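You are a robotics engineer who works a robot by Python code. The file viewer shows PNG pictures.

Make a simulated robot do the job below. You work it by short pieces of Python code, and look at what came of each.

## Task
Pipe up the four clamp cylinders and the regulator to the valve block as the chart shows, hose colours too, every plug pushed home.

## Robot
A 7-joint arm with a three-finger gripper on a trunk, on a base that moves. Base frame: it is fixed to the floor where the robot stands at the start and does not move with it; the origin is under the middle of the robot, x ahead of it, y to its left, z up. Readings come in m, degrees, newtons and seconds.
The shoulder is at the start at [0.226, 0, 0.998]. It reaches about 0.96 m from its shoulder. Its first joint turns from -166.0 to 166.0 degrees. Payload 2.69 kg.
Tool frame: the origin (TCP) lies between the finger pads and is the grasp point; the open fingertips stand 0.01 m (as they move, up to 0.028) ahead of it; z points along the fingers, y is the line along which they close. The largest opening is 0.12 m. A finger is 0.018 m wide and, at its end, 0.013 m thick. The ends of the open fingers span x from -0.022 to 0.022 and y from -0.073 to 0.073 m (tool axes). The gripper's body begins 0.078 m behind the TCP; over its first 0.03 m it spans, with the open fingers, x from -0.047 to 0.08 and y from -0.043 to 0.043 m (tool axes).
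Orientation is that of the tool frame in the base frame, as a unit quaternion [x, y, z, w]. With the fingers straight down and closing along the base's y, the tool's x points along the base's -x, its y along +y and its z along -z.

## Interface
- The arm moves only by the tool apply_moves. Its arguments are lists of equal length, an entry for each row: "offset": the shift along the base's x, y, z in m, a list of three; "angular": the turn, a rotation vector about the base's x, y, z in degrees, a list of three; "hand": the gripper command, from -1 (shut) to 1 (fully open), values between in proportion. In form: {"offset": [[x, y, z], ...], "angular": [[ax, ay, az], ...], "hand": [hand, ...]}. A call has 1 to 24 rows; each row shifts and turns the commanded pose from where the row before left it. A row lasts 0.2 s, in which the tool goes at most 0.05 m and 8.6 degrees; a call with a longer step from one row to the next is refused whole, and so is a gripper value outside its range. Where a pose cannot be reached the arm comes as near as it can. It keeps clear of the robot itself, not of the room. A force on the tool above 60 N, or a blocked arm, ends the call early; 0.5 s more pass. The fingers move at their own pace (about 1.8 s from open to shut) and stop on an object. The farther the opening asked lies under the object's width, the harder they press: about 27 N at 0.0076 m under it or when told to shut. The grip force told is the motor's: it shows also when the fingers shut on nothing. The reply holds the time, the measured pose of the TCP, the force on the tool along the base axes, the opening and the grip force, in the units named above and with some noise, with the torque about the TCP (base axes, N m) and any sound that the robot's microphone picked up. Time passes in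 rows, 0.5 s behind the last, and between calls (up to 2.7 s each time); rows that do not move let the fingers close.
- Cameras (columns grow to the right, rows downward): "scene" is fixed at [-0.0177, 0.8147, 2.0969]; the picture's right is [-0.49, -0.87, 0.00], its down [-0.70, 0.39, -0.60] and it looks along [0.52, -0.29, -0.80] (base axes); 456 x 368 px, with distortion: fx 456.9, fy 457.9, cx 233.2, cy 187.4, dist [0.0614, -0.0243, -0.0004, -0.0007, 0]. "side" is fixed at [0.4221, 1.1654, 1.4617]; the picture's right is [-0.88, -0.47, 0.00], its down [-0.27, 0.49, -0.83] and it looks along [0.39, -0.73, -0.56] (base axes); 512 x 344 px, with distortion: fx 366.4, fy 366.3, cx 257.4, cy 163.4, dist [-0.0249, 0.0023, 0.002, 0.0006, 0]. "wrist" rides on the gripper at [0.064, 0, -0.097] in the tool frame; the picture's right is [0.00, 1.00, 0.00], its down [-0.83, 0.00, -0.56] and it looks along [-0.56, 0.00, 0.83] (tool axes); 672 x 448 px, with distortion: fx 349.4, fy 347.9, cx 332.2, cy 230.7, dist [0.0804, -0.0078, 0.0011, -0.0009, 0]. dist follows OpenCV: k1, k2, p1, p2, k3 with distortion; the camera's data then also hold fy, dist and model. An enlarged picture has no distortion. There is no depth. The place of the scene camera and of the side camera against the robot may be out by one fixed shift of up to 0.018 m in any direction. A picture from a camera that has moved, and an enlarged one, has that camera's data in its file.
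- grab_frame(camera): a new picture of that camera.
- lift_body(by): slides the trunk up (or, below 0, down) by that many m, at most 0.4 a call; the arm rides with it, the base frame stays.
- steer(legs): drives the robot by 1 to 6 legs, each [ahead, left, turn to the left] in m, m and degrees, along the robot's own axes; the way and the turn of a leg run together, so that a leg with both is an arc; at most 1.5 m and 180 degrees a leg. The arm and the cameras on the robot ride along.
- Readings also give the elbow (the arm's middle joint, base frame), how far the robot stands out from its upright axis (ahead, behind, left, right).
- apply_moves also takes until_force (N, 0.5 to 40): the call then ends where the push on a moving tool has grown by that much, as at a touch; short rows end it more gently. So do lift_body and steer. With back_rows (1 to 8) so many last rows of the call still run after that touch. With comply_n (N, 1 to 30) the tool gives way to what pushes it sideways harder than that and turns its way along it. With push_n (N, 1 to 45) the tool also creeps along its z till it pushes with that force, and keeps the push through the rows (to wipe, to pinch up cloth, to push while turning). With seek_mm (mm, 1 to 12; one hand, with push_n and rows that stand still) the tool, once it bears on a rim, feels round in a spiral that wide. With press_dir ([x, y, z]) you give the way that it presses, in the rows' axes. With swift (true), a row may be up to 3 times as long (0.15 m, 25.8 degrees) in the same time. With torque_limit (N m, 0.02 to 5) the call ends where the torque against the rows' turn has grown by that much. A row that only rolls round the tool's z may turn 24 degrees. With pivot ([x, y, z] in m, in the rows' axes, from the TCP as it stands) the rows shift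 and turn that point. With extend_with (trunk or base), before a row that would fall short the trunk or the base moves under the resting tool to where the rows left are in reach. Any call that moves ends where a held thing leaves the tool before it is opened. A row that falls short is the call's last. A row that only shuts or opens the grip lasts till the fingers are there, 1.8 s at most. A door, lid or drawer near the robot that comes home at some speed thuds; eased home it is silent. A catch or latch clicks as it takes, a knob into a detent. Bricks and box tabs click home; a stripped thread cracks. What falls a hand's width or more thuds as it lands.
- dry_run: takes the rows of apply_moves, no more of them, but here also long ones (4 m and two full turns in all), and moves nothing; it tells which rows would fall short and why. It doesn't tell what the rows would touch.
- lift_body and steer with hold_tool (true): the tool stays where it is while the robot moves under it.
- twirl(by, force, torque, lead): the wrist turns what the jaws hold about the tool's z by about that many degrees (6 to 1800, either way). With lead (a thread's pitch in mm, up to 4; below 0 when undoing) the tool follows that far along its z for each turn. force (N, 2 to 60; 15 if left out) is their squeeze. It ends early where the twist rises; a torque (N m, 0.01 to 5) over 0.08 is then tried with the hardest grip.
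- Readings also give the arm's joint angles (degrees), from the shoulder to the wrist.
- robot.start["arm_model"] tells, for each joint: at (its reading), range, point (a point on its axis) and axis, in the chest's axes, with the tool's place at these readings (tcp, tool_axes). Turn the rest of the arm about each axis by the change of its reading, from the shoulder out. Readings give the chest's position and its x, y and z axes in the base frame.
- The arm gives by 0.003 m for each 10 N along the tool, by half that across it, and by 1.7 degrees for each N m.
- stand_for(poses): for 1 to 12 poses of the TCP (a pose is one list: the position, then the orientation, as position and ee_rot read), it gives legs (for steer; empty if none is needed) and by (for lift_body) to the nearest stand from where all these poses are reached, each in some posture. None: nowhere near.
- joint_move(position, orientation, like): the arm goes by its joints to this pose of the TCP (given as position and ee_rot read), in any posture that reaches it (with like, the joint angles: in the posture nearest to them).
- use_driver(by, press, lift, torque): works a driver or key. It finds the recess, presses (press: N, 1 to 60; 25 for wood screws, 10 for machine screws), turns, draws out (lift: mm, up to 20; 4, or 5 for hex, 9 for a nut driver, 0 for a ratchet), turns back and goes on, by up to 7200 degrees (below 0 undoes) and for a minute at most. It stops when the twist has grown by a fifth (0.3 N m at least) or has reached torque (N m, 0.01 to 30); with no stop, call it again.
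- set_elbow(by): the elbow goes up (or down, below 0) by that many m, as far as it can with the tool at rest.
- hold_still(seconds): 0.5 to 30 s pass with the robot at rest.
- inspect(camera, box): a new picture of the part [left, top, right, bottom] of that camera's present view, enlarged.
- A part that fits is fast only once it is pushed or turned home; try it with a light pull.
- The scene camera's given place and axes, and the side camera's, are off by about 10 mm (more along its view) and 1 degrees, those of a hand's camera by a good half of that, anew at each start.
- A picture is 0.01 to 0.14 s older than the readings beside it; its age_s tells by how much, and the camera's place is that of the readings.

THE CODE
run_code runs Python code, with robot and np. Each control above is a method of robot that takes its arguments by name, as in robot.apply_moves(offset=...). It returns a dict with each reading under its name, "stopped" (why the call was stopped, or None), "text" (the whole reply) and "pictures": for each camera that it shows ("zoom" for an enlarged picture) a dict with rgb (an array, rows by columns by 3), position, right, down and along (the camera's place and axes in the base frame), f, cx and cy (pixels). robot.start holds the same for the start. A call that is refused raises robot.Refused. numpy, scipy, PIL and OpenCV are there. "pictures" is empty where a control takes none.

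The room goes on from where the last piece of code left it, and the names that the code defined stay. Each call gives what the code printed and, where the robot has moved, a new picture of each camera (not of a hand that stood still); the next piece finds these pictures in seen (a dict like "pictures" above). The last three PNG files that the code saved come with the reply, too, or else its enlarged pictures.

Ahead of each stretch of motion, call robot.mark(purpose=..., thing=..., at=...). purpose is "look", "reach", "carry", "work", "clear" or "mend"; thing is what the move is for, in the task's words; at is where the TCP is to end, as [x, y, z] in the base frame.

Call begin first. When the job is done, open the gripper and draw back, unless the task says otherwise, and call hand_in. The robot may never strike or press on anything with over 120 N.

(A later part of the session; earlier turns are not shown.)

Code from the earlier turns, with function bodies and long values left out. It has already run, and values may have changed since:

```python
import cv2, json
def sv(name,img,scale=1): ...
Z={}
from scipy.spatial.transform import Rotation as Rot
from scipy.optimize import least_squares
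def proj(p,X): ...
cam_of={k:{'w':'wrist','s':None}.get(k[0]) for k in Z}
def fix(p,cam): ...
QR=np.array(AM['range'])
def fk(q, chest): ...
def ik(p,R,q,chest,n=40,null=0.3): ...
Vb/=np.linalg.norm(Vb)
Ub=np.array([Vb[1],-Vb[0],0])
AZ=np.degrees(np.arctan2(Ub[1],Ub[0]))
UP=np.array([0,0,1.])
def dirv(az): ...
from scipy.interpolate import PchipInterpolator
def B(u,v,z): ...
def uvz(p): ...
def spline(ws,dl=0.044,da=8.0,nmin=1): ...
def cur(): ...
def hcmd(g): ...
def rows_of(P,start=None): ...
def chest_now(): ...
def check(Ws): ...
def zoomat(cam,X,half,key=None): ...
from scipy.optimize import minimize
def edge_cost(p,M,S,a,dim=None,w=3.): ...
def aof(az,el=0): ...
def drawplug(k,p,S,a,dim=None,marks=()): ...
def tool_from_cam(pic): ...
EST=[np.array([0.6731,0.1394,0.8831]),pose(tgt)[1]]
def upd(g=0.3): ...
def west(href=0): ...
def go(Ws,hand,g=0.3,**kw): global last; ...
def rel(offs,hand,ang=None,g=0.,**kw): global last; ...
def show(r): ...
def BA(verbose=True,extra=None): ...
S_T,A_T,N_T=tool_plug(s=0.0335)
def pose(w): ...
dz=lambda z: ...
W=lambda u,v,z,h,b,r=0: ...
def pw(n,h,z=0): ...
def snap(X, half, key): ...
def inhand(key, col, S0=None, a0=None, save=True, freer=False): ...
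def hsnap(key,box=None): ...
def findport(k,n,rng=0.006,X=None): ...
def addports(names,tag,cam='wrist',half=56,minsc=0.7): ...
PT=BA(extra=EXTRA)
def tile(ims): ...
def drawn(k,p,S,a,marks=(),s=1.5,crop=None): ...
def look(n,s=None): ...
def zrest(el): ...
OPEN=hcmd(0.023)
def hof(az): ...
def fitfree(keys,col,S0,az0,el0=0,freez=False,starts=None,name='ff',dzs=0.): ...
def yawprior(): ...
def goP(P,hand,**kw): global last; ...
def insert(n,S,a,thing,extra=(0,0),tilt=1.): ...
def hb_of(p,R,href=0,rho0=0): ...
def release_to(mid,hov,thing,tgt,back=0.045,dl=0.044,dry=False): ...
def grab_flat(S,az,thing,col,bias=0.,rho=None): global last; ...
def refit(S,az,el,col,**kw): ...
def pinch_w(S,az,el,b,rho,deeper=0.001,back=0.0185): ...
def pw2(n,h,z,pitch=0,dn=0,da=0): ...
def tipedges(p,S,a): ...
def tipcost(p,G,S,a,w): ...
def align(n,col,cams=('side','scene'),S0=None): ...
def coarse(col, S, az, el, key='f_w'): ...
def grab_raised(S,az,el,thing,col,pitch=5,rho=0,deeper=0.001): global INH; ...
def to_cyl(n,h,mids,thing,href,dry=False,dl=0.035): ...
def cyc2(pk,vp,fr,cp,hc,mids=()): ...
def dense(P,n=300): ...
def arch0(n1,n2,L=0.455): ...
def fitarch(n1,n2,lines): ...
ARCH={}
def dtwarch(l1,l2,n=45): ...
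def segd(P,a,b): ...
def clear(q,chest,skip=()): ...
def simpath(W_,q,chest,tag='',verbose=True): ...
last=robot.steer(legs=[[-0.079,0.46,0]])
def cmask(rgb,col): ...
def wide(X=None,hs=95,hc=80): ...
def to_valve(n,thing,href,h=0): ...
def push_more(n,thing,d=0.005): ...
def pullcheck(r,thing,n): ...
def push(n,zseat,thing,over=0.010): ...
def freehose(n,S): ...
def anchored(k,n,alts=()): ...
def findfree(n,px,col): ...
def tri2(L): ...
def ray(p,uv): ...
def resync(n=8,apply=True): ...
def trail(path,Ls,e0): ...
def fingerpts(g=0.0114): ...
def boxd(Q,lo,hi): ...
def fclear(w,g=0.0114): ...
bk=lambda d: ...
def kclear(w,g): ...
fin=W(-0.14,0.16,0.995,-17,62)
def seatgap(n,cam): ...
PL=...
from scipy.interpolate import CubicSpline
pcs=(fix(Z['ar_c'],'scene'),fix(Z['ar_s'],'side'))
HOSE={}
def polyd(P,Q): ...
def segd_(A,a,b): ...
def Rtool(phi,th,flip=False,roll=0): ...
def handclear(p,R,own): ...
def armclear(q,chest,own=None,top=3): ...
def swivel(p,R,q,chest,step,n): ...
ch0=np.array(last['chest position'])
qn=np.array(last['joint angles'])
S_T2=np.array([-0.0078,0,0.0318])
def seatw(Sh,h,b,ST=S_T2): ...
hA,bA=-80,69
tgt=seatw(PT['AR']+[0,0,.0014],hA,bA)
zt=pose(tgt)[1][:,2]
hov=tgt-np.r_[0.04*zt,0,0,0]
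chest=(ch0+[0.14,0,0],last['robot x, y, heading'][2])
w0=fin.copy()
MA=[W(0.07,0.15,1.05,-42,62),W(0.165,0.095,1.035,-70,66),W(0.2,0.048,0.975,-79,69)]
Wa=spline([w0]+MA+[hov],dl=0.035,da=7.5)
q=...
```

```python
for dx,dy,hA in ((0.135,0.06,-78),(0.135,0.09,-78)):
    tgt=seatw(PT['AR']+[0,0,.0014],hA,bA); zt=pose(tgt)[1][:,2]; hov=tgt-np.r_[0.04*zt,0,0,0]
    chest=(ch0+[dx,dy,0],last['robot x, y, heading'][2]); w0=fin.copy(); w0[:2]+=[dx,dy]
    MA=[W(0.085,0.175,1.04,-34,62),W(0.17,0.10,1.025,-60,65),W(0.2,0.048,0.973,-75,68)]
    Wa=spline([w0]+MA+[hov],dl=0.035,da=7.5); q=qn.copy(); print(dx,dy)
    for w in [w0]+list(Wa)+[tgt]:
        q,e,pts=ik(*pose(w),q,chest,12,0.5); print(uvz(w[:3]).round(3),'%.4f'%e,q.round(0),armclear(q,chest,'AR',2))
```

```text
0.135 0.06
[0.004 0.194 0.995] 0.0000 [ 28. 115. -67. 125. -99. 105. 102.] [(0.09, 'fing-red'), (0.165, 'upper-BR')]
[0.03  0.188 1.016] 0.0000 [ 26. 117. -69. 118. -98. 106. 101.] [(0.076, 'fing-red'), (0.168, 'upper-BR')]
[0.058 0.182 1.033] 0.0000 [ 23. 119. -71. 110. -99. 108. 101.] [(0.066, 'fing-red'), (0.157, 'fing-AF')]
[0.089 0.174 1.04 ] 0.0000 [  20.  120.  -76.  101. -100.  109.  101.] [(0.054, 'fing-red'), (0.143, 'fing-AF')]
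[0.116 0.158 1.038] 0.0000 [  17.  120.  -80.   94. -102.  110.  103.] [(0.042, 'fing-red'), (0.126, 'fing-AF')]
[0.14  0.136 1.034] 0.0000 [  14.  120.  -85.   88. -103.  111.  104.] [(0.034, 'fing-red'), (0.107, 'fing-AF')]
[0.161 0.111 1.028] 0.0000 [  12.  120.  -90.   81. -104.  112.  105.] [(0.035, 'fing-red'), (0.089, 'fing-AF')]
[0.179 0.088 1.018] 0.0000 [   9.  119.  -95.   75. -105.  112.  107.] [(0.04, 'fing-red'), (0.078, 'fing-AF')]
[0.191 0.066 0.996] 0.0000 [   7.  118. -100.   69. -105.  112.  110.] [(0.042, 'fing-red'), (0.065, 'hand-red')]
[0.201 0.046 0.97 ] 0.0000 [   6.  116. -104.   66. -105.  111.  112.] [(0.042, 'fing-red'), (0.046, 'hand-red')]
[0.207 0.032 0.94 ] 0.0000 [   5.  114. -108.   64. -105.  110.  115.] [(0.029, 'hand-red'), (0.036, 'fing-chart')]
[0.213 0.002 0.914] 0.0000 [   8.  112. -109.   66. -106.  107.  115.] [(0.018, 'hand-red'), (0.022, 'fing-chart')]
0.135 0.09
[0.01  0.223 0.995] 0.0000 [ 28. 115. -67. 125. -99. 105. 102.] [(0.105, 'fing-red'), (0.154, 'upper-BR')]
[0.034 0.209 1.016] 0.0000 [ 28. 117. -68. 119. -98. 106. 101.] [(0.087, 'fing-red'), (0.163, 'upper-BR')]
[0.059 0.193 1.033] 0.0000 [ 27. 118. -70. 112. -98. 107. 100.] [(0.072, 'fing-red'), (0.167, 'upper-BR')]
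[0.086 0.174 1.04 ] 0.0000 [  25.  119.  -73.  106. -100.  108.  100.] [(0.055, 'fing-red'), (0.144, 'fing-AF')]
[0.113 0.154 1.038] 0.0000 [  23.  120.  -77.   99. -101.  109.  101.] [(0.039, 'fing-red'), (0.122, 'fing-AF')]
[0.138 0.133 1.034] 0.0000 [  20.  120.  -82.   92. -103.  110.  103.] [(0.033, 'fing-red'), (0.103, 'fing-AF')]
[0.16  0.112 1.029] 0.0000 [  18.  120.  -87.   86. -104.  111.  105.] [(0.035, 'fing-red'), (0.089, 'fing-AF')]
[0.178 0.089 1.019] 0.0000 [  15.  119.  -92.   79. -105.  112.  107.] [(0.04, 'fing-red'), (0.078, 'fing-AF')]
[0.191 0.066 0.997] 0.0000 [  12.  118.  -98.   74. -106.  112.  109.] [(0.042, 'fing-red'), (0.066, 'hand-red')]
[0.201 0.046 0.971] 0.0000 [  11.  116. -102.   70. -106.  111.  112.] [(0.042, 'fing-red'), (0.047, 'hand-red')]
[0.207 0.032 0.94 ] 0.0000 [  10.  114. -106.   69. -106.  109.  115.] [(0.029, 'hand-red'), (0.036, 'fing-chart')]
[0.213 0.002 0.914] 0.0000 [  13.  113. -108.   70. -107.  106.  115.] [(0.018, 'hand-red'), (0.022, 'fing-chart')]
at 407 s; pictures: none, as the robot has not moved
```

```python
hA=-78; tgt=seatw(PT['AR']+[0,0,.0014],hA,bA); zt=pose(tgt)[1][:,2]; hov=tgt-np.r_[0.04*zt,0,0,0]
robot.mark(purpose='mend',thing='blue plug at A REAR stands 1.4 mm proud: reach it to push it fully home',at=pose(tgt)[0].round(3).tolist())
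last=robot.steer(legs=[[0.135,0.06,0]]); show(last); print(last['robot x, y, heading'],last['chest position'])
if not last['stopped']:
    p_,R_=cur(); EST[0],EST[1]=p_,R_
    w0=hb_of(p_,R_,-17); print(uvz(w0[:3]),w0[3:])
    Wa=spline([w0]+MA+[hov],dl=0.033,da=7.5); check(Wa)
    off,ang=rows_of([pose(w) for w in Wa],tuple(EST)); dr=robot.dry_run(offset=off,angular=ang,hand=[0]*len(off))['text']
    if 'every row is in reach' in dr and np.linalg.norm(uvz(w0[:3])-[0.004,0.194,0.995])<0.025:
        ok=go(Wa,OPEN)
        snap(PT['AR']+[0,0,.012],110,'f_w'); zoomat('side',PT['AR']+[0,0,.02],34,'f_s2'); zoomat('scene',PT['AR']+[0,0,.02],40,'f_c2')
        sv('t.png',tile([drawn(k,fix(Z[k],cam_of[k]),PT['AR']+[0,0,.0014],-UP,[],1.5,crop=240) for k in ('f_w','f_s2','f_c2')]))
```

```text
{'stopped': None, 'time': 408.8, 'position': [0.7609, 0.6192, 1.0272], 'contact_force': [0.9, 0.3, -0.2], 'ft_torque': [-0.01, 0.0, -0.01], 'finger_gap': 0.1195, 'gripper_force': 0.0, 'joint angles': [26.9, 112.1, -65.8, 125.2, -100.2, 107.7, 101.8], 'elbow': [0.6602, 0.2861, 1.1476]}
[0.1287, 0.4077, -0.3] [0.2555, 0.4045, 0.9987]
[-2.000e-04  1.931e-01  9.957e-01] [-1.70548637e+01  6.21061915e+01 -1.73951567e-05]
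model 11 err 0.0000 q [   5.  114. -108.   63. -105.  110.  114.] minmarg [138.   4.  39.  28.  59.   3.  58.] elbow zmin 1.13 clear 0.013 fing-AR row 10
dry: every row is in reach
{'stopped': None, 'time': 411.4, 'position': [1.0023, 0.5135, 0.9701], 'contact_force': [0.2, 0.4, 0.0], 'ft_torque': [-0.02, 0.03, 0.0], 'finger_gap': 0.023, 'gripper_force': 0.0, 'joint angles': [5.5, 108.4, -99.5, 62.3, -114.5, 114.5, 111.9], 'elbow': [0.6987, 0.4032, 1.1058]}
  meas-cmd mm [ 1.6 -0.6  0.4] deg [ 0.17  0.15 -0.2 ]
at 411 s; pictures: scene, wrist, side, t.png
```

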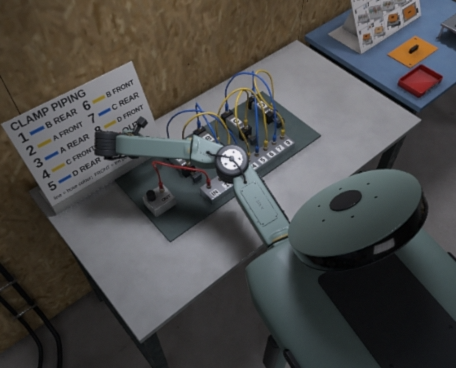

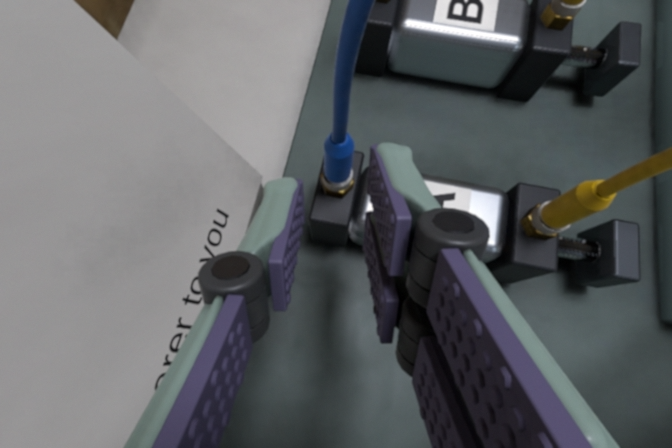

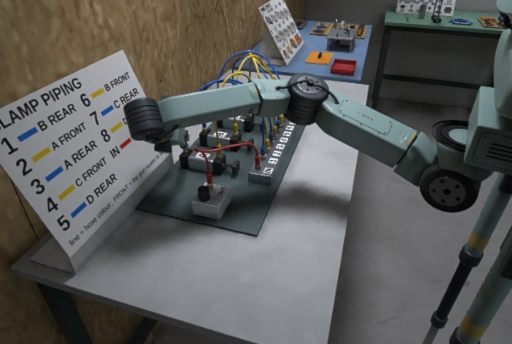

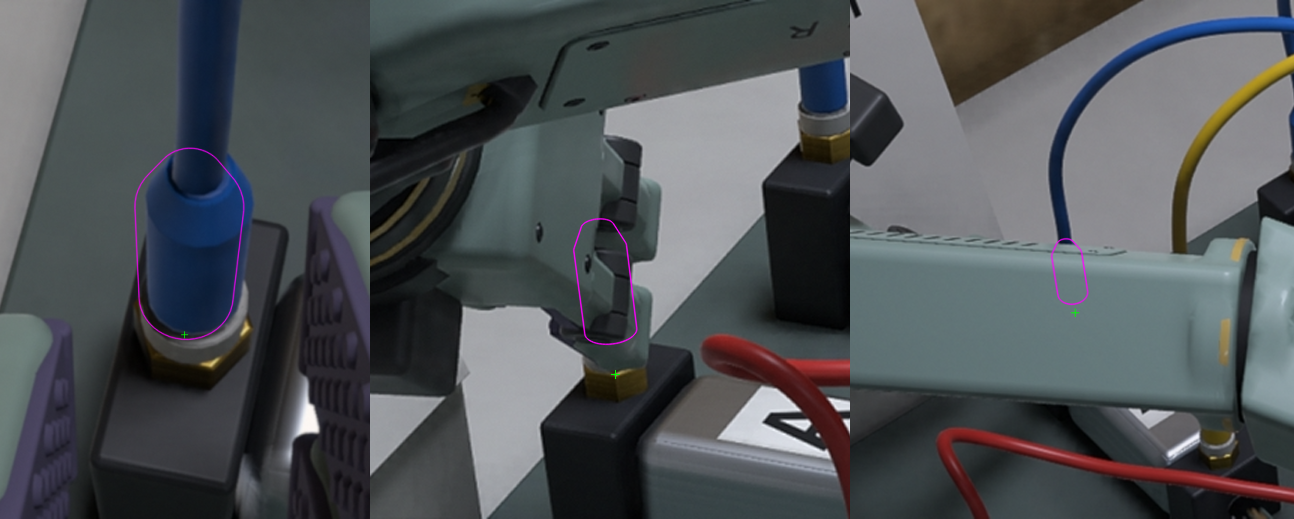

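```python
def fitseated(n,col,gap,key='f_w'):
    p=fix(Z[key],cam_of[key]); s=p['f']/np.linalg.norm(PT[n]-p['position'])/1e3; M0=cmask(Z[key]['rgb'],col); x=np.zeros(2)
    un=lambda x: PT[n]+[0,0,gap]+(x[0]*Ub+x[1]*Vb)/1e3
    for sg,w,st in ((1.2,2.,3.),(.4,.7,1.),(.15,.3,.4)):
        M=cv2.GaussianBlur(M0,(0,0),sg*s); r_=minimize(lambda x: edge_cost(p,M,un(x),-UP,None,w*s),x,method='Nelder-Mead',options=dict(initial_simplex=np.r_[[x],x+np.eye(2)*st],xatol=.02,fatol=1e-4)); x=r_.x
    print('seated fit du,dv',x.round(2),'score %.2f'%-r_.fun); sv('t.png',drawn(key,p,un(x),-UP,[],1.5,crop=300)); return un(x),x,-r_.fun
Sh,x,scr=fitseated('AR','b',0.0014)
if scr>0.3 and np.abs(x).max()<4:
    tgt=seatw(Sh,hA,bA); zt=pose(tgt)[1][:,2]; bk=lambda d: tgt-np.r_[d*zt,0,0,0]
    robot.mark(purpose='mend',thing='blue plug at A REAR: grip it',at=pose(tgt)[0].round(3).tolist())
    ok=go([bk(.026),bk(.013)],OPEN)
    if ok:
        ok=go([bk(.007),bk(.003),bk(.001),tgt]+[tgt]*4,[OPEN]*4+[hcmd(.017),-1,-1,-1],until_force=12)
        hsnap('g0',[257,145,415,300]); sv('g0.png',Z['g0']['rgb'],1.5); print(ok)
```

```text
seated fit du,dv [-1.01 -1.16] score 0.43
{'stopped': None, 'time': 412.1, 'position': [1.0092, 0.4942, 0.9512], 'contact_force': [0.0, 0.0, -0.2], 'ft_torque': [0.03, -0.05, 0.04], 'finger_gap': 0.023, 'gripper_force': 0.0, 'joint angles': [8.3, 107.3, -100.0, 64.6, -115.1, 112.7, 112.5], 'elbow': [0.7001, 0.3869, 1.1001]}
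  meas-cmd mm [ 1.3  0.5 -1.1] deg [ 0.13  0.17 -0.11]
{'stopped': None, 'time': 414.5, 'position': [1.0129, 0.4845, 0.9439], 'contact_force': [2.4, 0.1, 2.0], 'ft_torque': [0.01, -0.09, 0.04], 'finger_gap': 0.0132, 'gripper_force': 27.2, 'joint angles': [9.5, 106.9, -100.3, 65.7, -115.7, 111.7, 113.0], 'elbow': [0.7012, 0.3786, 1.0961]}
  >> mean force: [1.64, 0.51, 0.19]
  meas-cmd mm [ 1.1 -0.  -0. ] deg [ 0.06 -0.4  -0.12]
True
at 415 s; pictures: scene, wrist, side, t.png, g0.png
```

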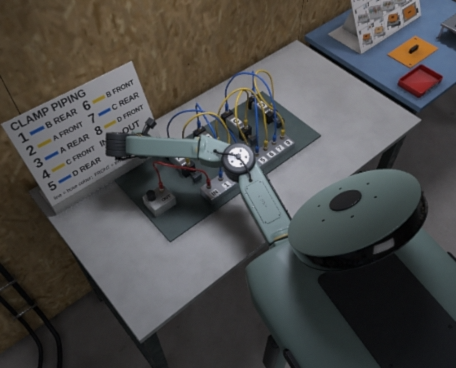

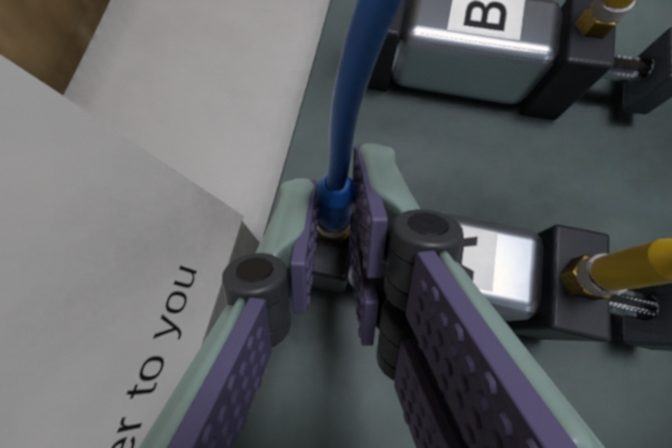

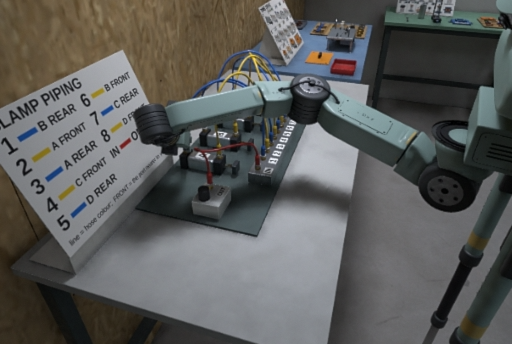

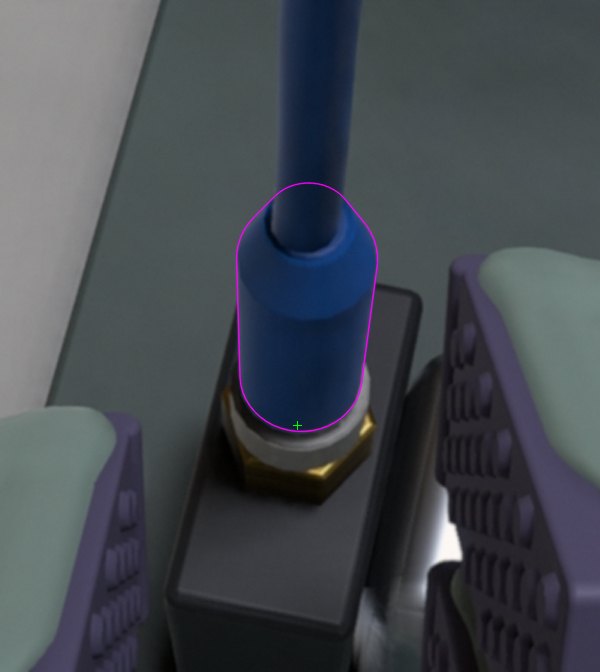

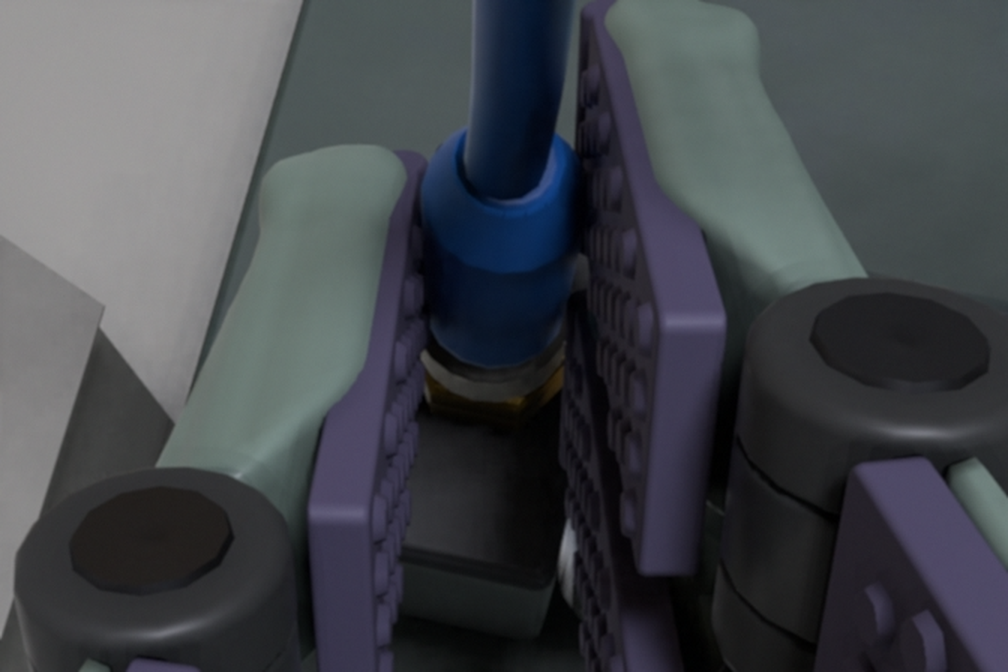

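```python
robot.mark(purpose='work',thing='blue plug at A REAR: push fully home',at=(EST[0]-[0,0,.0014]).round(3).tolist())
zs0=EST[0].copy()
last=robot.apply_moves(offset=[[0,0,-.002]]*8,angular=[[0,0,0]]*8,hand=[-1.]*8,until_force=27); show(last); r1=last
hsnap('g1_',[257,145,415,300])
sv('g1.png',tile([cv2.resize(np.ascontiguousarray(Z[k]['rgb'][40:340,220:450]),None,fx=2.5,fy=2.5,interpolation=cv2.INTER_CUBIC) for k in ('g0','g1_')]))
print((np.array(last['position'])-zs0)*1e3)
```

```text
{'stopped': "stopped in row 8: the force on the tool changed by as much as was asked; the commanded pose now lies on the row's line, as far along as the tool got", 'time': 416.9, 'position': [1.0126, 0.4864, 0.9431], 'contact_force': [2.2, -0.5, 4.7], 'ft_torque': [-0.08, -0.1, 0.02], 'finger_gap': 0.0127, 'gripper_force': 26.6, 'joint angles': [9.0, 109.0, -104.2, 66.2, -112.5, 109.5, 114.6], 'elbow': [0.6997, 0.3805, 1.1025]}
  >> stopped in row 8: the force on the tool changed by as much as was asked; the commanded pose now lies on the row's line, as far along as the tool got
[ 0.49223304  1.86850225 -0.8274872 ]
at 417 s; pictures: scene, wrist, side, g1.png
```

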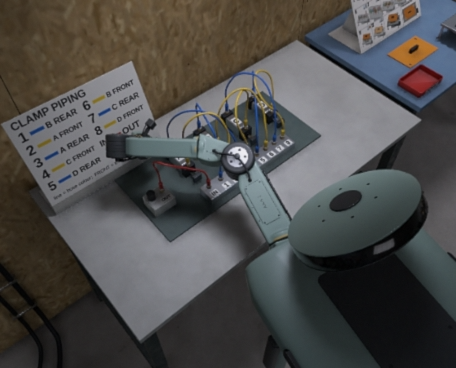

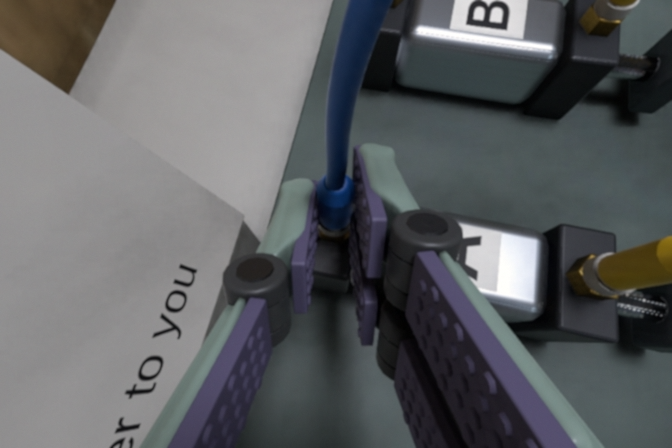

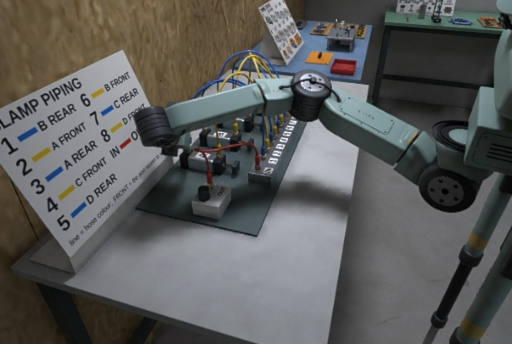

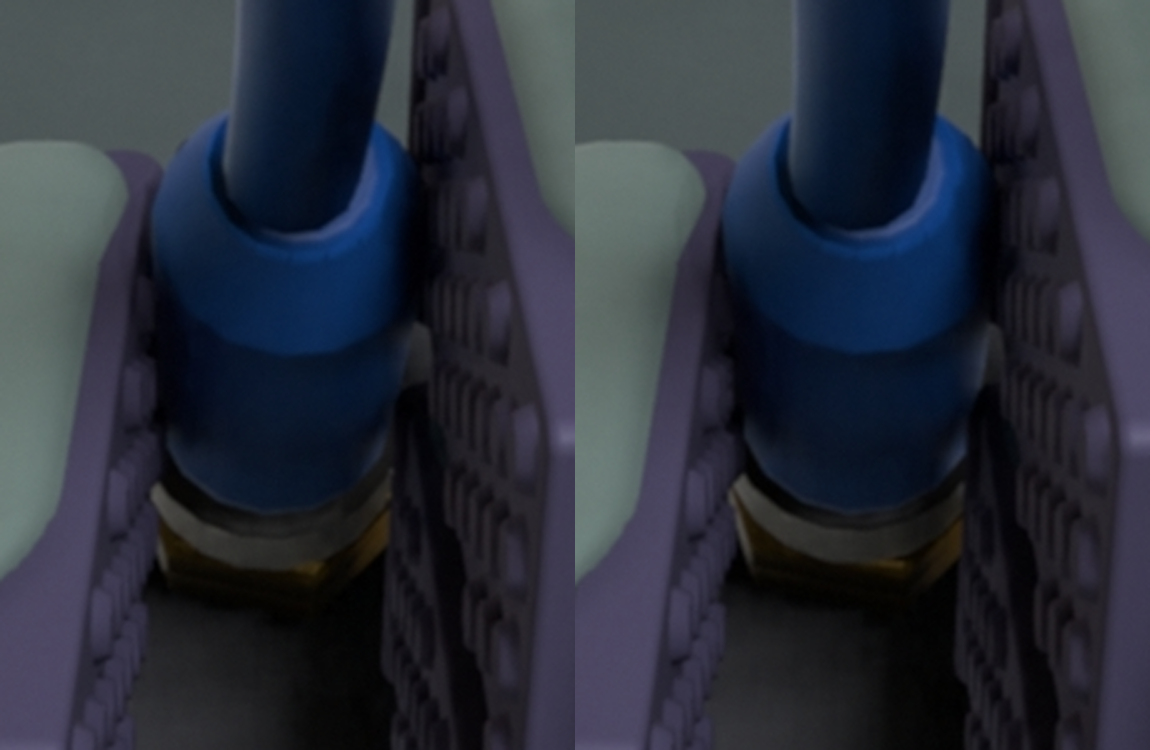

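```python
ch1=np.array(last['chest position']); hd=last['robot x, y, heading']; base1=np.array([hd[0],hd[1],0]); print('base uv',uvz(base1),'chest',uvz(ch1))
def stand(u,v,yaw,lift=0.):
    b=B(u,v,0); return (np.r_[b[:2]+0.1275*dirv(yaw)[:2],0.9987+lift],yaw)
def seatpose(Sh,phi,th,flip,ex=-0.007):
    R=Rtool(phi,th,flip); N=np.array([np.cos(np.radians(th)),0,np.sin(np.radians(th))]); St=np.array([ex,0,0.028])+0.005*N
    if flip: St[0]*=-1
    return Sh-R@St,R
rs=[]
for v in (-0.25,-0.32,-0.4):
    chest=stand(-0.63,v,AZ)
    for phi in (90,100,110,120):
        for th in (26,32,38):
            for flip in (True,False):
                p,R=seatpose(PT['CR']+[0,0,.0018],phi,th,flip)
                q,e,pts=ik(p,R,[25,108,-85,45,-60,100,90 if flip else -70],chest,50,0.5)
                if e<1e-3: c=armclear(q,chest,'CR',3); rs.append((c[0][0],v,phi,th,flip,q.round(0).tolist(),c))
rs.sort(key=lambda r:-r[0]); [print(r) for r in rs[:22]]; print(len(rs))
```

```text
base uv [-0.6736  0.1014  0.    ] chest [-0.5491  0.0808  0.9983]
(0.013, -0.4, 120, 32, True, [19.0, 103.0, -90.0, 40.0, -49.0, 103.0, 88.0], [(0.013, 'hand-DR'), (0.02, 'fore-DF'), (0.022, 'hand-CR')])
(0.011, -0.4, 120, 38, True, [17.0, 101.0, -90.0, 34.0, -45.0, 105.0, 86.0], [(0.011, 'hand-DR'), (0.023, 'fore-DF'), (0.036, 'fore-DR')])
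(0.009, -0.4, 120, 26, True, [20.0, 104.0, -90.0, 45.0, -53.0, 101.0, 91.0], [(0.009, 'hand-CR'), (0.016, 'fore-DF'), (0.016, 'hand-DR')])
(0.006, -0.32, 120, 26, True, [26.0, 105.0, -92.0, 45.0, -52.0, 103.0, 84.0], [(0.006, 'fore-DF'), (0.009, 'hand-CR'), (0.016, 'hand-DR')])
(0.005, -0.32, 120, 32, True, [25.0, 104.0, -93.0, 38.0, -47.0, 106.0, 81.0], [(0.005, 'fore-DF'), (0.013, 'hand-DR'), (0.022, 'hand-CR')])
(0.004, -0.25, 110, 26, True, [36.0, 105.0, -90.0, 49.0, -52.0, 101.0, 89.0], [(0.004, 'hand-DR'), (0.005, 'fore-DF'), (0.007, 'hand-CR')])
(0.004, -0.32, 110, 26, True, [32.0, 104.0, -88.0, 53.0, -54.0, 98.0, 97.0], [(0.004, 'hand-DR'), (0.007, 'hand-CR'), (0.015, 'cam-DR')])
(0.004, -0.4, 110, 26, True, [25.0, 103.0, -86.0, 54.0, -56.0, 95.0, 104.0], [(0.004, 'hand-DR'), (0.007, 'hand-CR'), (0.015, 'cam-DR')])
(0.001, -0.32, 120, 38, True, [22.0, 102.0, -94.0, 30.0, -43.0, 110.0, 78.0], [(0.001, 'fore-DF'), (0.011, 'hand-DR'), (0.025, 'fore-DR')])
(-0.0, -0.25, 110, 32, True, [35.0, 103.0, -91.0, 44.0, -48.0, 103.0, 87.0], [(-0.0, 'hand-DR'), (0.006, 'fore-DF'), (0.015, 'cam-DR')])
(-0.0, -0.32, 110, 32, True, [32.0, 103.0, -88.0, 50.0, -49.0, 99.0, 95.0], [(-0.0, 'hand-DR'), (0.015, 'cam-DR'), (0.021, 'fore-DF')])
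(-0.0, -0.4, 110, 32, True, [25.0, 102.0, -86.0, 51.0, -52.0, 95.0, 102.0], [(-0.0, 'hand-DR'), (0.015, 'cam-DR'), (0.021, 'hand-CR')])
(-0.002, -0.32, 120, 38, False, [22.0, 102.0, -92.0, 30.0, -44.0, 110.0, -101.0], [(-0.002, 'cam-CR'), (0.001, 'fore-DF'), (0.011, 'hand-DR')])
(-0.002, -0.4, 120, 38, False, [17.0, 101.0, -89.0, 34.0, -46.0, 105.0, -94.0], [(-0.002, 'cam-CR'), (0.011, 'hand-DR'), (0.023, 'fore-DF')])
(-0.004, -0.25, 110, 38, True, [33.0, 102.0, -91.0, 39.0, -43.0, 105.0, 84.0], [(-0.004, 'hand-DR'), (0.006, 'fore-DF'), (0.016, 'cam-DR')])
(-0.004, -0.25, 110, 38, False, [33.0, 101.0, -90.0, 39.0, -45.0, 106.0, -96.0], [(-0.004, 'cam-CR'), (-0.004, 'hand-DR'), (0.006, 'fore-DF')])
(-0.004, -0.32, 110, 38, True, [31.0, 101.0, -87.0, 46.0, -45.0, 100.0, 92.0], [(-0.004, 'hand-DR'), (0.016, 'cam-DR'), (0.027, 'fore-DF')])
(-0.004, -0.32, 110, 38, False, [31.0, 100.0, -86.0, 46.0, -46.0, 100.0, -87.0], [(-0.004, 'cam-CR'), (-0.004, 'hand-DR'), (0.027, 'fore-DF')])
(-0.004, -0.4, 110, 38, True, [26.0, 100.0, -85.0, 49.0, -48.0, 96.0, 100.0], [(-0.004, 'hand-DR'), (0.016, 'cam-DR'), (0.035, 'hand-CR')])
(-0.004, -0.4, 110, 38, False, [26.0, 99.0, -84.0, 49.0, -49.0, 96.0, -80.0], [(-0.004, 'cam-CR'), (-0.004, 'hand-DR'), (0.035, 'cam-DR')])
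(-0.005, -0.25, 120, 26, True, [30.0, 106.0, -95.0, 41.0, -51.0, 106.0, 77.0], [(-0.005, 'fore-DF'), (0.009, 'hand-CR'), (0.016, 'hand-DR')])
(-0.007, -0.25, 100, 26, True, [40.0, 104.0, -86.0, 57.0, -55.0, 96.0, 102.0], [(-0.007, 'hand-DR'), (-0.006, 'cam-DR'), (0.005, 'hand-CR')])
70
at 417 s; pictures: none, as the robot has not moved
```

```python
FT=np.array([0,0,0.028])
def Rzx(z,x):
    z=np.array(z,float); x=np.array(x,float); f=lambda a: a[0]*Ub+a[1]*Vb+a[2]*UP
    z=f(z); z/=np.linalg.norm(z); x=f(x); x-=z*(x@z); x/=np.linalg.norm(x); return np.array([x,np.cross(z,x),z]).T
def kp(u,v,zz,z,x=(0,-1,0)): R=Rzx(z,x); return (B(u,v,zz)-R@FT,R)
def pspline(K_,dl=0.04,da=7.5):
    R0_=K_[len(K_)//2][1]; X=np.array([np.r_[p+R@FT,Rot.from_matrix(R@R0_.T).as_rotvec()] for p,R in K_])
    def P_(x): R=Rot.from_rotvec(x[3:]).as_matrix()@R0_; return (x[:3]-R@FT,R)
    dist=lambda a,b: max(np.linalg.norm(a[0]-b[0])/dl,np.degrees(Rot.from_matrix(a[1]@b[1].T).magnitude())/da,1e-6)
    t=np.r_[0,np.cumsum([dist(a,b) for a,b in zip(K_[:-1],K_[1:])])]; f=PchipInterpolator(t,X); tt=np.linspace(0,t[-1],300); P=[P_(x) for x in f(tt)]
    c=np.r_[0,np.cumsum([dist(a,b) for a,b in zip(P[:-1],P[1:])])]; n=int(np.ceil(c[-1])); return [P_(x) for x in f(np.interp(np.linspace(0,c[-1],n+1)[1:],c,tt))]
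def armclear2(q,chest,own=None,top=2):
    p,R,J,pts=fk(q,chest); T=lambda x,y,z: p+R@[x,y,z]; out=[]
    caps=[('upper',pts[1],pts[3],.06),('fore',pts[3],pts[5],.045),('wrist',pts[5],pts[5],.06),('hand',T(0,0,-.235),T(0,0,-.12),.052),('cam',T(.07,0,-.1),T(.05,0,-.13),.026),('fing',T(0,0,-.07),T(0,0,-.02),.04),('tip',T(0,0,-.02),T(0,0,.012),.026)]
    for k,A in ARCH.items():
        for nm,a,b,r in caps:
            if k==own and nm in('fing','tip'): continue
            out.append((round(float(segd_(A,a,b)-r-.003),3),nm+'-'+k))
    return sorted(out)[:top]
def simP(P,q,chest,own=None,ownrows=()):
    for i,(p,R) in enumerate(P):
        q,e,pts=ik(p,R,q,chest,12,0.5); print(i,uvz(p+R@FT).round(3),'%.4f'%e,q.round(0),'elb %.2f'%pts[3][2],armclear2(q,chest,own if i in ownrows else None))
    return q
pA,RA=pose(tgt); chest1=chest_now()
K1=[(pA-0.012*RA[:,2],RA),(pA-0.05*RA[:,2],RA),kp(0.19,0.065,1.03,(.35,-.62,-.7)),kp(0.16,0.085,1.12,(.65,-.35,-.65)),kp(0.125,0.07,1.19,(.8,-.1,-.55))]
P1=pspline(K1); q=simP(P1,np.array(last['joint angles']),chest1,'AR',range(3)); qT=q
chest2=stand(-0.63,-0.40,AZ)
print('drive')
for s in np.linspace(0,1,9):
    ch=((1-s)*np.array(chest1[0])+s*chest2[0],(1-s)*chest1[1]+s*chest2[1]); p,R,_,_=fk(qT,ch); print(uvz(p+R@FT).round(3),armclear2(qT,ch))
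pT,RT,_,_=fk(qT,chest2); pC,RC=seatpose(PT['CR']+[0,0,.0018],118,32,True)
K2=[(pT,RT),kp(0.225,-0.325,1.13,(.5,.15,-.85),(.2,-1,0)),kp(0.245,-0.32,1.04,(.05,.36,-.93),(.35,-1,0)),(pC-0.075*RC[:,2],RC),(pC-0.04*RC[:,2],RC)]
P2=pspline(K2,dl=0.033); q=simP(P2+[(pC,RC)],qT,chest2,'CR',range(len(P2)-2,len(P2)+1))
```

```text
0 [0.205 0.033 0.957] 0.0000 [   4.  113. -105.   63. -108.  112.  114.] elb 1.13 [(0.029, 'fing-red'), (0.032, 'hand-red')]
1 [0.2   0.048 0.982] 0.0000 [   4.  116. -105.   64. -105.  112.  119.] elb 1.15 [(0.031, 'fing-red'), (0.047, 'tip-red')]
2 [0.198 0.054 0.995] 0.0000 [   5.  117. -103.   66. -104.  111.  125.] elb 1.16 [(0.034, 'fing-red'), (0.048, 'tip-red')]
3 [0.196 0.058 1.006] 0.0000 [   8.  118. -101.   69. -103.  110.  132.] elb 1.16 [(0.036, 'fing-red'), (0.043, 'tip-AR')]
4 [0.193 0.062 1.019] 0.0000 [  10.  119.  -97.   73. -104.  109.  138.] elb 1.17 [(0.041, 'fing-red'), (0.048, 'tip-AR')]
5 [0.188 0.067 1.038] 0.0000 [  14.  120.  -92.   77. -105.  108.  144.] elb 1.18 [(0.05, 'fing-red'), (0.056, 'tip-AR')]
6 [0.181 0.074 1.062] 0.0000 [  18.  119.  -85.   83. -107.  107.  147.] elb 1.18 [(0.063, 'fing-red'), (0.067, 'tip-AR')]
7 [0.173 0.08  1.086] 0.0000 [  23.  118.  -78.   88. -109.  106.  149.] elb 1.18 [(0.072, 'fing-AF'), (0.075, 'tip-AF')]
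8 [0.164 0.084 1.111] 0.0000 [  27.  117.  -70.   93. -111.  104.  149.] elb 1.17 [(0.078, 'fing-AF'), (0.079, 'tip-AF')]
9 [0.153 0.085 1.137] 0.0000 [  31.  115.  -64.   97. -112.  103.  149.] elb 1.16 [(0.084, 'fing-AF'), (0.085, 'tip-AF')]
10 [0.14  0.079 1.163] 0.0000 [  35.  113.  -57.  101. -112.  100.  147.] elb 1.15 [(0.089, 'tip-AF'), (0.09, 'fing-AF')]
11 [0.125 0.07  1.19 ] 0.0000 [  39.  110.  -50.  104. -111.   97.  144.] elb 1.14 [(0.096, 'tip-AF'), (0.097, 'fing-AF')]
drive
[0.125 0.07  1.19 ] [(0.096, 'tip-AF'), (0.097, 'fing-AF')]
[0.131 0.027 1.19 ] [(0.07, 'fing-AF'), (0.07, 'tip-AF')]
[ 0.136 -0.017  1.19 ] [(0.053, 'fing-AF'), (0.055, 'tip-AF')]
[ 0.141 -0.06   1.19 ] [(0.049, 'fing-AF'), (0.057, 'tip-AF')]
[ 0.146 -0.104  1.19 ] [(0.06, 'fing-AF'), (0.067, 'fing-BF')]
[ 0.15  -0.147  1.19 ] [(0.05, 'fing-BF'), (0.058, 'tip-BF')]
[ 0.154 -0.191  1.19 ] [(0.047, 'fing-BF'), (0.055, 'tip-BF')]
[ 0.158 -0.235  1.19 ] [(0.054, 'fing-BF'), (0.061, 'fing-CF')]
[ 0.161 -0.278  1.19 ] [(0.063, 'tip-CR'), (0.066, 'fing-CR')]
0 [ 0.182 -0.295  1.177] 0.0000 [  39.  109.  -51.   97. -106.   97.  138.] elb 1.14 [(0.053, 'tip-CR'), (0.055, 'fing-CR')]
1 [ 0.202 -0.311  1.161] 0.0000 [  38.  109.  -53.   89. -102.   97.  132.] elb 1.14 [(0.05, 'fing-CR'), (0.05, 'tip-CR')]
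2 [ 0.218 -0.322  1.143] 0.0000 [ 36. 109. -55.  81. -97.  98. 126.] elb 1.14 [(0.048, 'fing-CR'), (0.051, 'tip-CR')]
3 [ 0.227 -0.325  1.124] 0.0000 [ 34. 109. -57.  74. -93.  99. 121.] elb 1.13 [(0.045, 'fing-CR'), (0.049, 'tip-CR')]
4 [ 0.234 -0.326  1.103] 0.0000 [ 32. 109. -59.  67. -88. 100. 116.] elb 1.13 [(0.042, 'fing-CR'), (0.044, 'tip-DR')]
5 [ 0.24  -0.325  1.081] 0.0000 [ 30. 108. -61.  59. -84. 102. 110.] elb 1.13 [(0.034, 'fing-DR'), (0.037, 'tip-DR')]
6 [ 0.243 -0.323  1.059] 0.0000 [ 26. 107. -64.  51. -79. 104. 104.] elb 1.12 [(0.026, 'fing-DR'), (0.034, 'tip-DR')]
7 [ 0.245 -0.32   1.038] 0.0000 [ 22. 107. -67.  42. -76. 107.  98.] elb 1.12 [(0.021, 'fing-DR'), (0.033, 'tip-DR')]
8 [ 0.243 -0.314  1.022] 0.0000 [ 16. 107. -70.  28. -72. 111.  90.] elb 1.12 [(0.02, 'fing-DR'), (0.033, 'tip-DR')]
9 [ 0.238 -0.306  1.006] 0.0246 [  3. 109. -75.   2. -73. 115.  75.] elb 1.13 [(0.026, 'fing-DR'), (0.028, 'fing-CR')]
10 [ 0.231 -0.292  0.982] 0.0417 [  1. 107. -76.   2. -71. 115.  73.] elb 1.11 [(0.03, 'fore-DF'), (0.034, 'fing-DR')]
11 [ 0.223 -0.278  0.956] 0.5923 [-31. 108. -88.   2. -82. 115.  41.] elb 1.11 [(-0.034, 'hand-AR'), (-0.015, 'fing-AR')]
12 [ 0.213 -0.259  0.922] 1.7186 [-101.   95. -110.    2. -105.  113.  -27.] elb 1.02 [(0.348, 'upper-DF'), (0.356, 'upper-CR')]
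at 417 s; pictures: none, as the robot has not moved
```

```python
LIFT=0.033
chest1b=(np.array(chest1[0])+[0,0,LIFT],chest1[1])
K1=[(pA-0.012*RA[:,2],RA),(pA-0.05*RA[:,2],RA),kp(0.19,0.065,1.03,(.35,-.62,-.7)),kp(0.16,0.075,1.10,(.65,-.35,-.65)),kp(0.13,0.06,1.155,(.8,-.1,-.55))]
P1=pspline(K1); q=np.array(last['joint angles'])
for p,R in P1: q,e,pts=ik(p,R,q,chest1,12,0.5)
qT=q; print(qT.round(0))
chest2=stand(-0.62,-0.41,AZ,LIFT)
pT,RT,_,_=fk(qT,chest2); pC,RC=seatpose(PT['CR']+[0,0,.0018],115,30,True); print(uvz(pT+RT@FT),RC[:,2]@Ub,RC[:,2]@Vb)
K2=[(pT,RT),kp(0.225,-0.322,1.13,(.5,.15,-.85),(.2,-1,0)),kp(0.24,-0.312,1.04,(.05,.33,-.93),(.35,-1,0)),kp(0.229,-0.292,0.985,(-.14,.42,-.89),(.4,-.8,-.45)),(pC-0.04*RC[:,2],RC)]
P2=pspline(K2,dl=0.033); q=simP(P2+[(pC-0.02*RC[:,2],RC),(pC,RC),(pC-[0,0,.016],RC)],qT,chest2,'CR',range(len(P2)-1,len(P2)+3))
for x in swivel(pC,RC,ik(pC,RC,q,chest2,10,0)[0],chest2,6,8): print(x.round(0),armclear2(x,chest2,'CR',3))
```

```text
[  42.  107.  -53.  109. -112.   95.  146.]
[ 0.1775 -0.2971  1.1884] -0.21130913087034964 0.4531538935183249
0 [ 0.194 -0.307  1.175] 0.0000 [  41.  106.  -53.  102. -107.   95.  141.] elb 1.15 [(0.056, 'fing-CR'), (0.057, 'tip-CR')]
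1 [ 0.208 -0.315  1.16 ] 0.0000 [  39.  107.  -55.   95. -103.   96.  135.] elb 1.15 [(0.052, 'fing-CR'), (0.054, 'tip-CR')]
2 [ 0.22  -0.32   1.143] 0.0000 [ 38. 107. -57.  88. -98.  96. 130.] elb 1.15 [(0.049, 'fing-CR'), (0.051, 'tip-CR')]
3 [ 0.226 -0.322  1.124] 0.0000 [ 36. 106. -58.  81. -93.  97. 126.] elb 1.15 [(0.044, 'fing-CR'), (0.047, 'tip-CR')]
4 [ 0.231 -0.322  1.105] 0.0000 [ 34. 106. -60.  75. -88.  98. 121.] elb 1.15 [(0.039, 'fing-CR'), (0.042, 'tip-CR')]
5 [ 0.235 -0.32   1.084] 0.0000 [ 32. 106. -63.  69. -83.  99. 116.] elb 1.14 [(0.035, 'fing-CR'), (0.035, 'fing-DR')]
6 [ 0.238 -0.316  1.062] 0.0000 [ 30. 105. -65.  62. -79. 101. 110.] elb 1.14 [(0.026, 'fing-DR'), (0.031, 'fing-CR')]
7 [ 0.24  -0.311  1.037] 0.0000 [ 27. 104. -68.  55. -75. 103. 105.] elb 1.13 [(0.02, 'fing-DR'), (0.028, 'fing-CR')]
8 [ 0.235 -0.302  1.01 ] 0.0000 [ 25. 102. -71.  50. -70. 104. 100.] elb 1.12 [(0.018, 'fing-DR'), (0.022, 'fing-CR')]
9 [ 0.228 -0.291  0.982] 0.0000 [ 24. 100. -73.  49. -66. 104.  98.] elb 1.10 [(0.014, 'fing-CR'), (0.014, 'tip-CR')]
10 [ 0.221 -0.277  0.956] 0.0000 [ 23.  98. -76.  48. -63. 103.  99.] elb 1.09 [(0.016, 'hand-DR'), (0.022, 'fing-DR')]
11 [ 0.217 -0.268  0.939] 0.0000 [ 24.  97. -78.  52. -61. 100. 100.] elb 1.08 [(0.009, 'hand-DR'), (0.027, 'hand-CR')]
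12 [ 0.213 -0.259  0.921] 0.0000 [ 25.  96. -80.  55. -61.  97. 101.] elb 1.08 [(0.008, 'hand-DR'), (0.017, 'hand-CR')]
13 [ 0.213 -0.259  0.905] 0.0000 [ 25.  95. -82.  56. -60.  96. 100.] elb 1.07 [(0.006, 'hand-DR'), (0.018, 'hand-CR')]
[ 25.  99. -85.  55. -56.  95.  99.] [(0.008, 'hand-DR'), (0.017, 'hand-CR'), (0.025, 'cam-DR')]
[ 25. 101. -89.  55. -52.  94.  98.] [(0.008, 'hand-DR'), (0.017, 'hand-CR'), (0.025, 'cam-DR')]
[ 25. 103. -92.  55. -48.  92.  97.] [(0.008, 'hand-DR'), (0.017, 'hand-CR'), (0.025, 'cam-DR')]
[ 25. 105. -96.  55. -45.  91.  96.] [(0.008, 'hand-DR'), (0.017, 'hand-CR'), (0.025, 'cam-DR')]
[  25.  106. -100.   55.  -41.   89.   94.] [(0.008, 'hand-DR'), (0.017, 'hand-CR'), (0.025, 'cam-DR')]
[  24.  108. -104.   55.  -37.   88.   93.] [(0.008, 'hand-DR'), (0.017, 'hand-CR'), (0.025, 'cam-DR')]
[  24.  110. -108.   55.  -33.   87.   91.] [(0.008, 'hand-DR'), (0.017, 'hand-CR'), (0.025, 'cam-DR')]
[  23.  112. -112.   55.  -30.   86.   89.] [(0.008, 'hand-DR'), (0.017, 'hand-CR'), (0.025, 'cam-DR')]
at 417 s; pictures: none, as the robot has not moved
```

```python
def goPP(P,hand,g=0.5,**kw):
    global last
    H=list(hand) if np.ndim(hand) else [hand]*len(P)
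    off,ang=rows_of(P,tuple(EST)); last=robot.apply_moves(offset=off,angular=ang,hand=[float(x) for x in H],**kw); show(last)
    EST[0],EST[1]=P[-1]; e,ea=upd(1. if last['stopped'] else g); print('  meas-cmd mm',(e*1000).round(1),'deg',ea.round(2))
    return not last['stopped'] and np.linalg.norm(e)<0.008
def dryP(P):
    off,ang=rows_of(P,tuple(EST)); t=robot.dry_run(offset=off,angular=ang,hand=[0]*len(off))['text']; print('dry:',t); return 'every row is in reach' in t
robot.mark(purpose='clear',thing='seated plug at A REAR: let go and draw back',at=K1[-1][0].round(3).tolist())
r=rel([[0,0,.0018],[0,0,0],-0.012*RA[:,2]],OPEN)
EST[0],EST[1]=cur()
if not r['stopped'] and r['finger_gap']>0.02:
    P1=pspline([(EST[0].copy(),RA)]+K1[1:])
    if dryP(P1) and goPP(P1,OPEN):
        for cam in ('side','scene'):
            for n in ('AR','BR','CR','p3'): seatgap(n,cam)
        zoomat('side',PT['AR']+[0,0,.01],16,'v_s'); sv('t.png',Z['v_s']['rgb'],1.5)
```

```text
{'stopped': None, 'time': 417.9, 'position': [1.0076, 0.4933, 0.9498], 'contact_force': [-0.5, 0.5, 0.3], 'ft_torque': [0.01, -0.01, -0.03], 'finger_gap': 0.0225, 'gripper_force': 0.1, 'joint angles': [8.5, 109.6, -103.4, 66.0, -111.4, 110.6, 114.2], 'elbow': [0.6984, 0.3861, 1.1087]}
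  meas-cmd mm [-0.9  0.3 -3.6]
dry: every row is in reach
{'stopped': None, 'time': 420.7, 'position': [0.9028, 0.5118, 1.1702], 'contact_force': [-0.3, 0.2, 1.1], 'ft_torque': [-0.02, -0.01, -0.01], 'finger_gap': 0.0225, 'gripper_force': 0.0, 'joint angles': [43.2, 108.3, -53.8, 108.8, -111.0, 92.7, 146.6], 'elbow': [0.6179, 0.1949, 1.1368]}
  meas-cmd mm [-0.8  1.7 -0.6] deg [-0.15  0.06  0.27]
side AR elev 30 plug bottom -0.15 collar bottom -6.90 cone 23.65 | bottom-collar 5.87 cone-collar 29.67
side BR elev 28 plug bottom 0.65 collar bottom -6.75 cone 24.25 | bottom-collar 6.62 cone-collar 30.22
side CR elev 25 plug bottom 1.90 collar bottom -6.65 cone 25.55 | bottom-collar 7.85 cone-collar 31.50
side p3 elev 30 plug bottom -0.00 collar bottom -6.60 cone 23.75 | bottom-collar 5.73 cone-collar 29.48
scene AR elev 47 plug bottom -0.25 collar bottom -7.55 cone 22.90 | bottom-collar 5.68 cone-collar 28.83
scene BR elev 45 plug bottom 4.90 collar bottom -7.25 cone 24.40 | bottom-collar 10.63 cone-collar 30.13
scene CR elev 44 plug bottom 2.25 collar bottom -6.90 cone 25.95 | bottom-collar 7.72 cone-collar 31.42
scene p3 elev 50 plug bottom 0.50 collar bottom -7.00 cone 24.10 | bottom-collar 5.70 cone-collar 29.30
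at 421 s; pictures: scene, wrist, side, t.png
```

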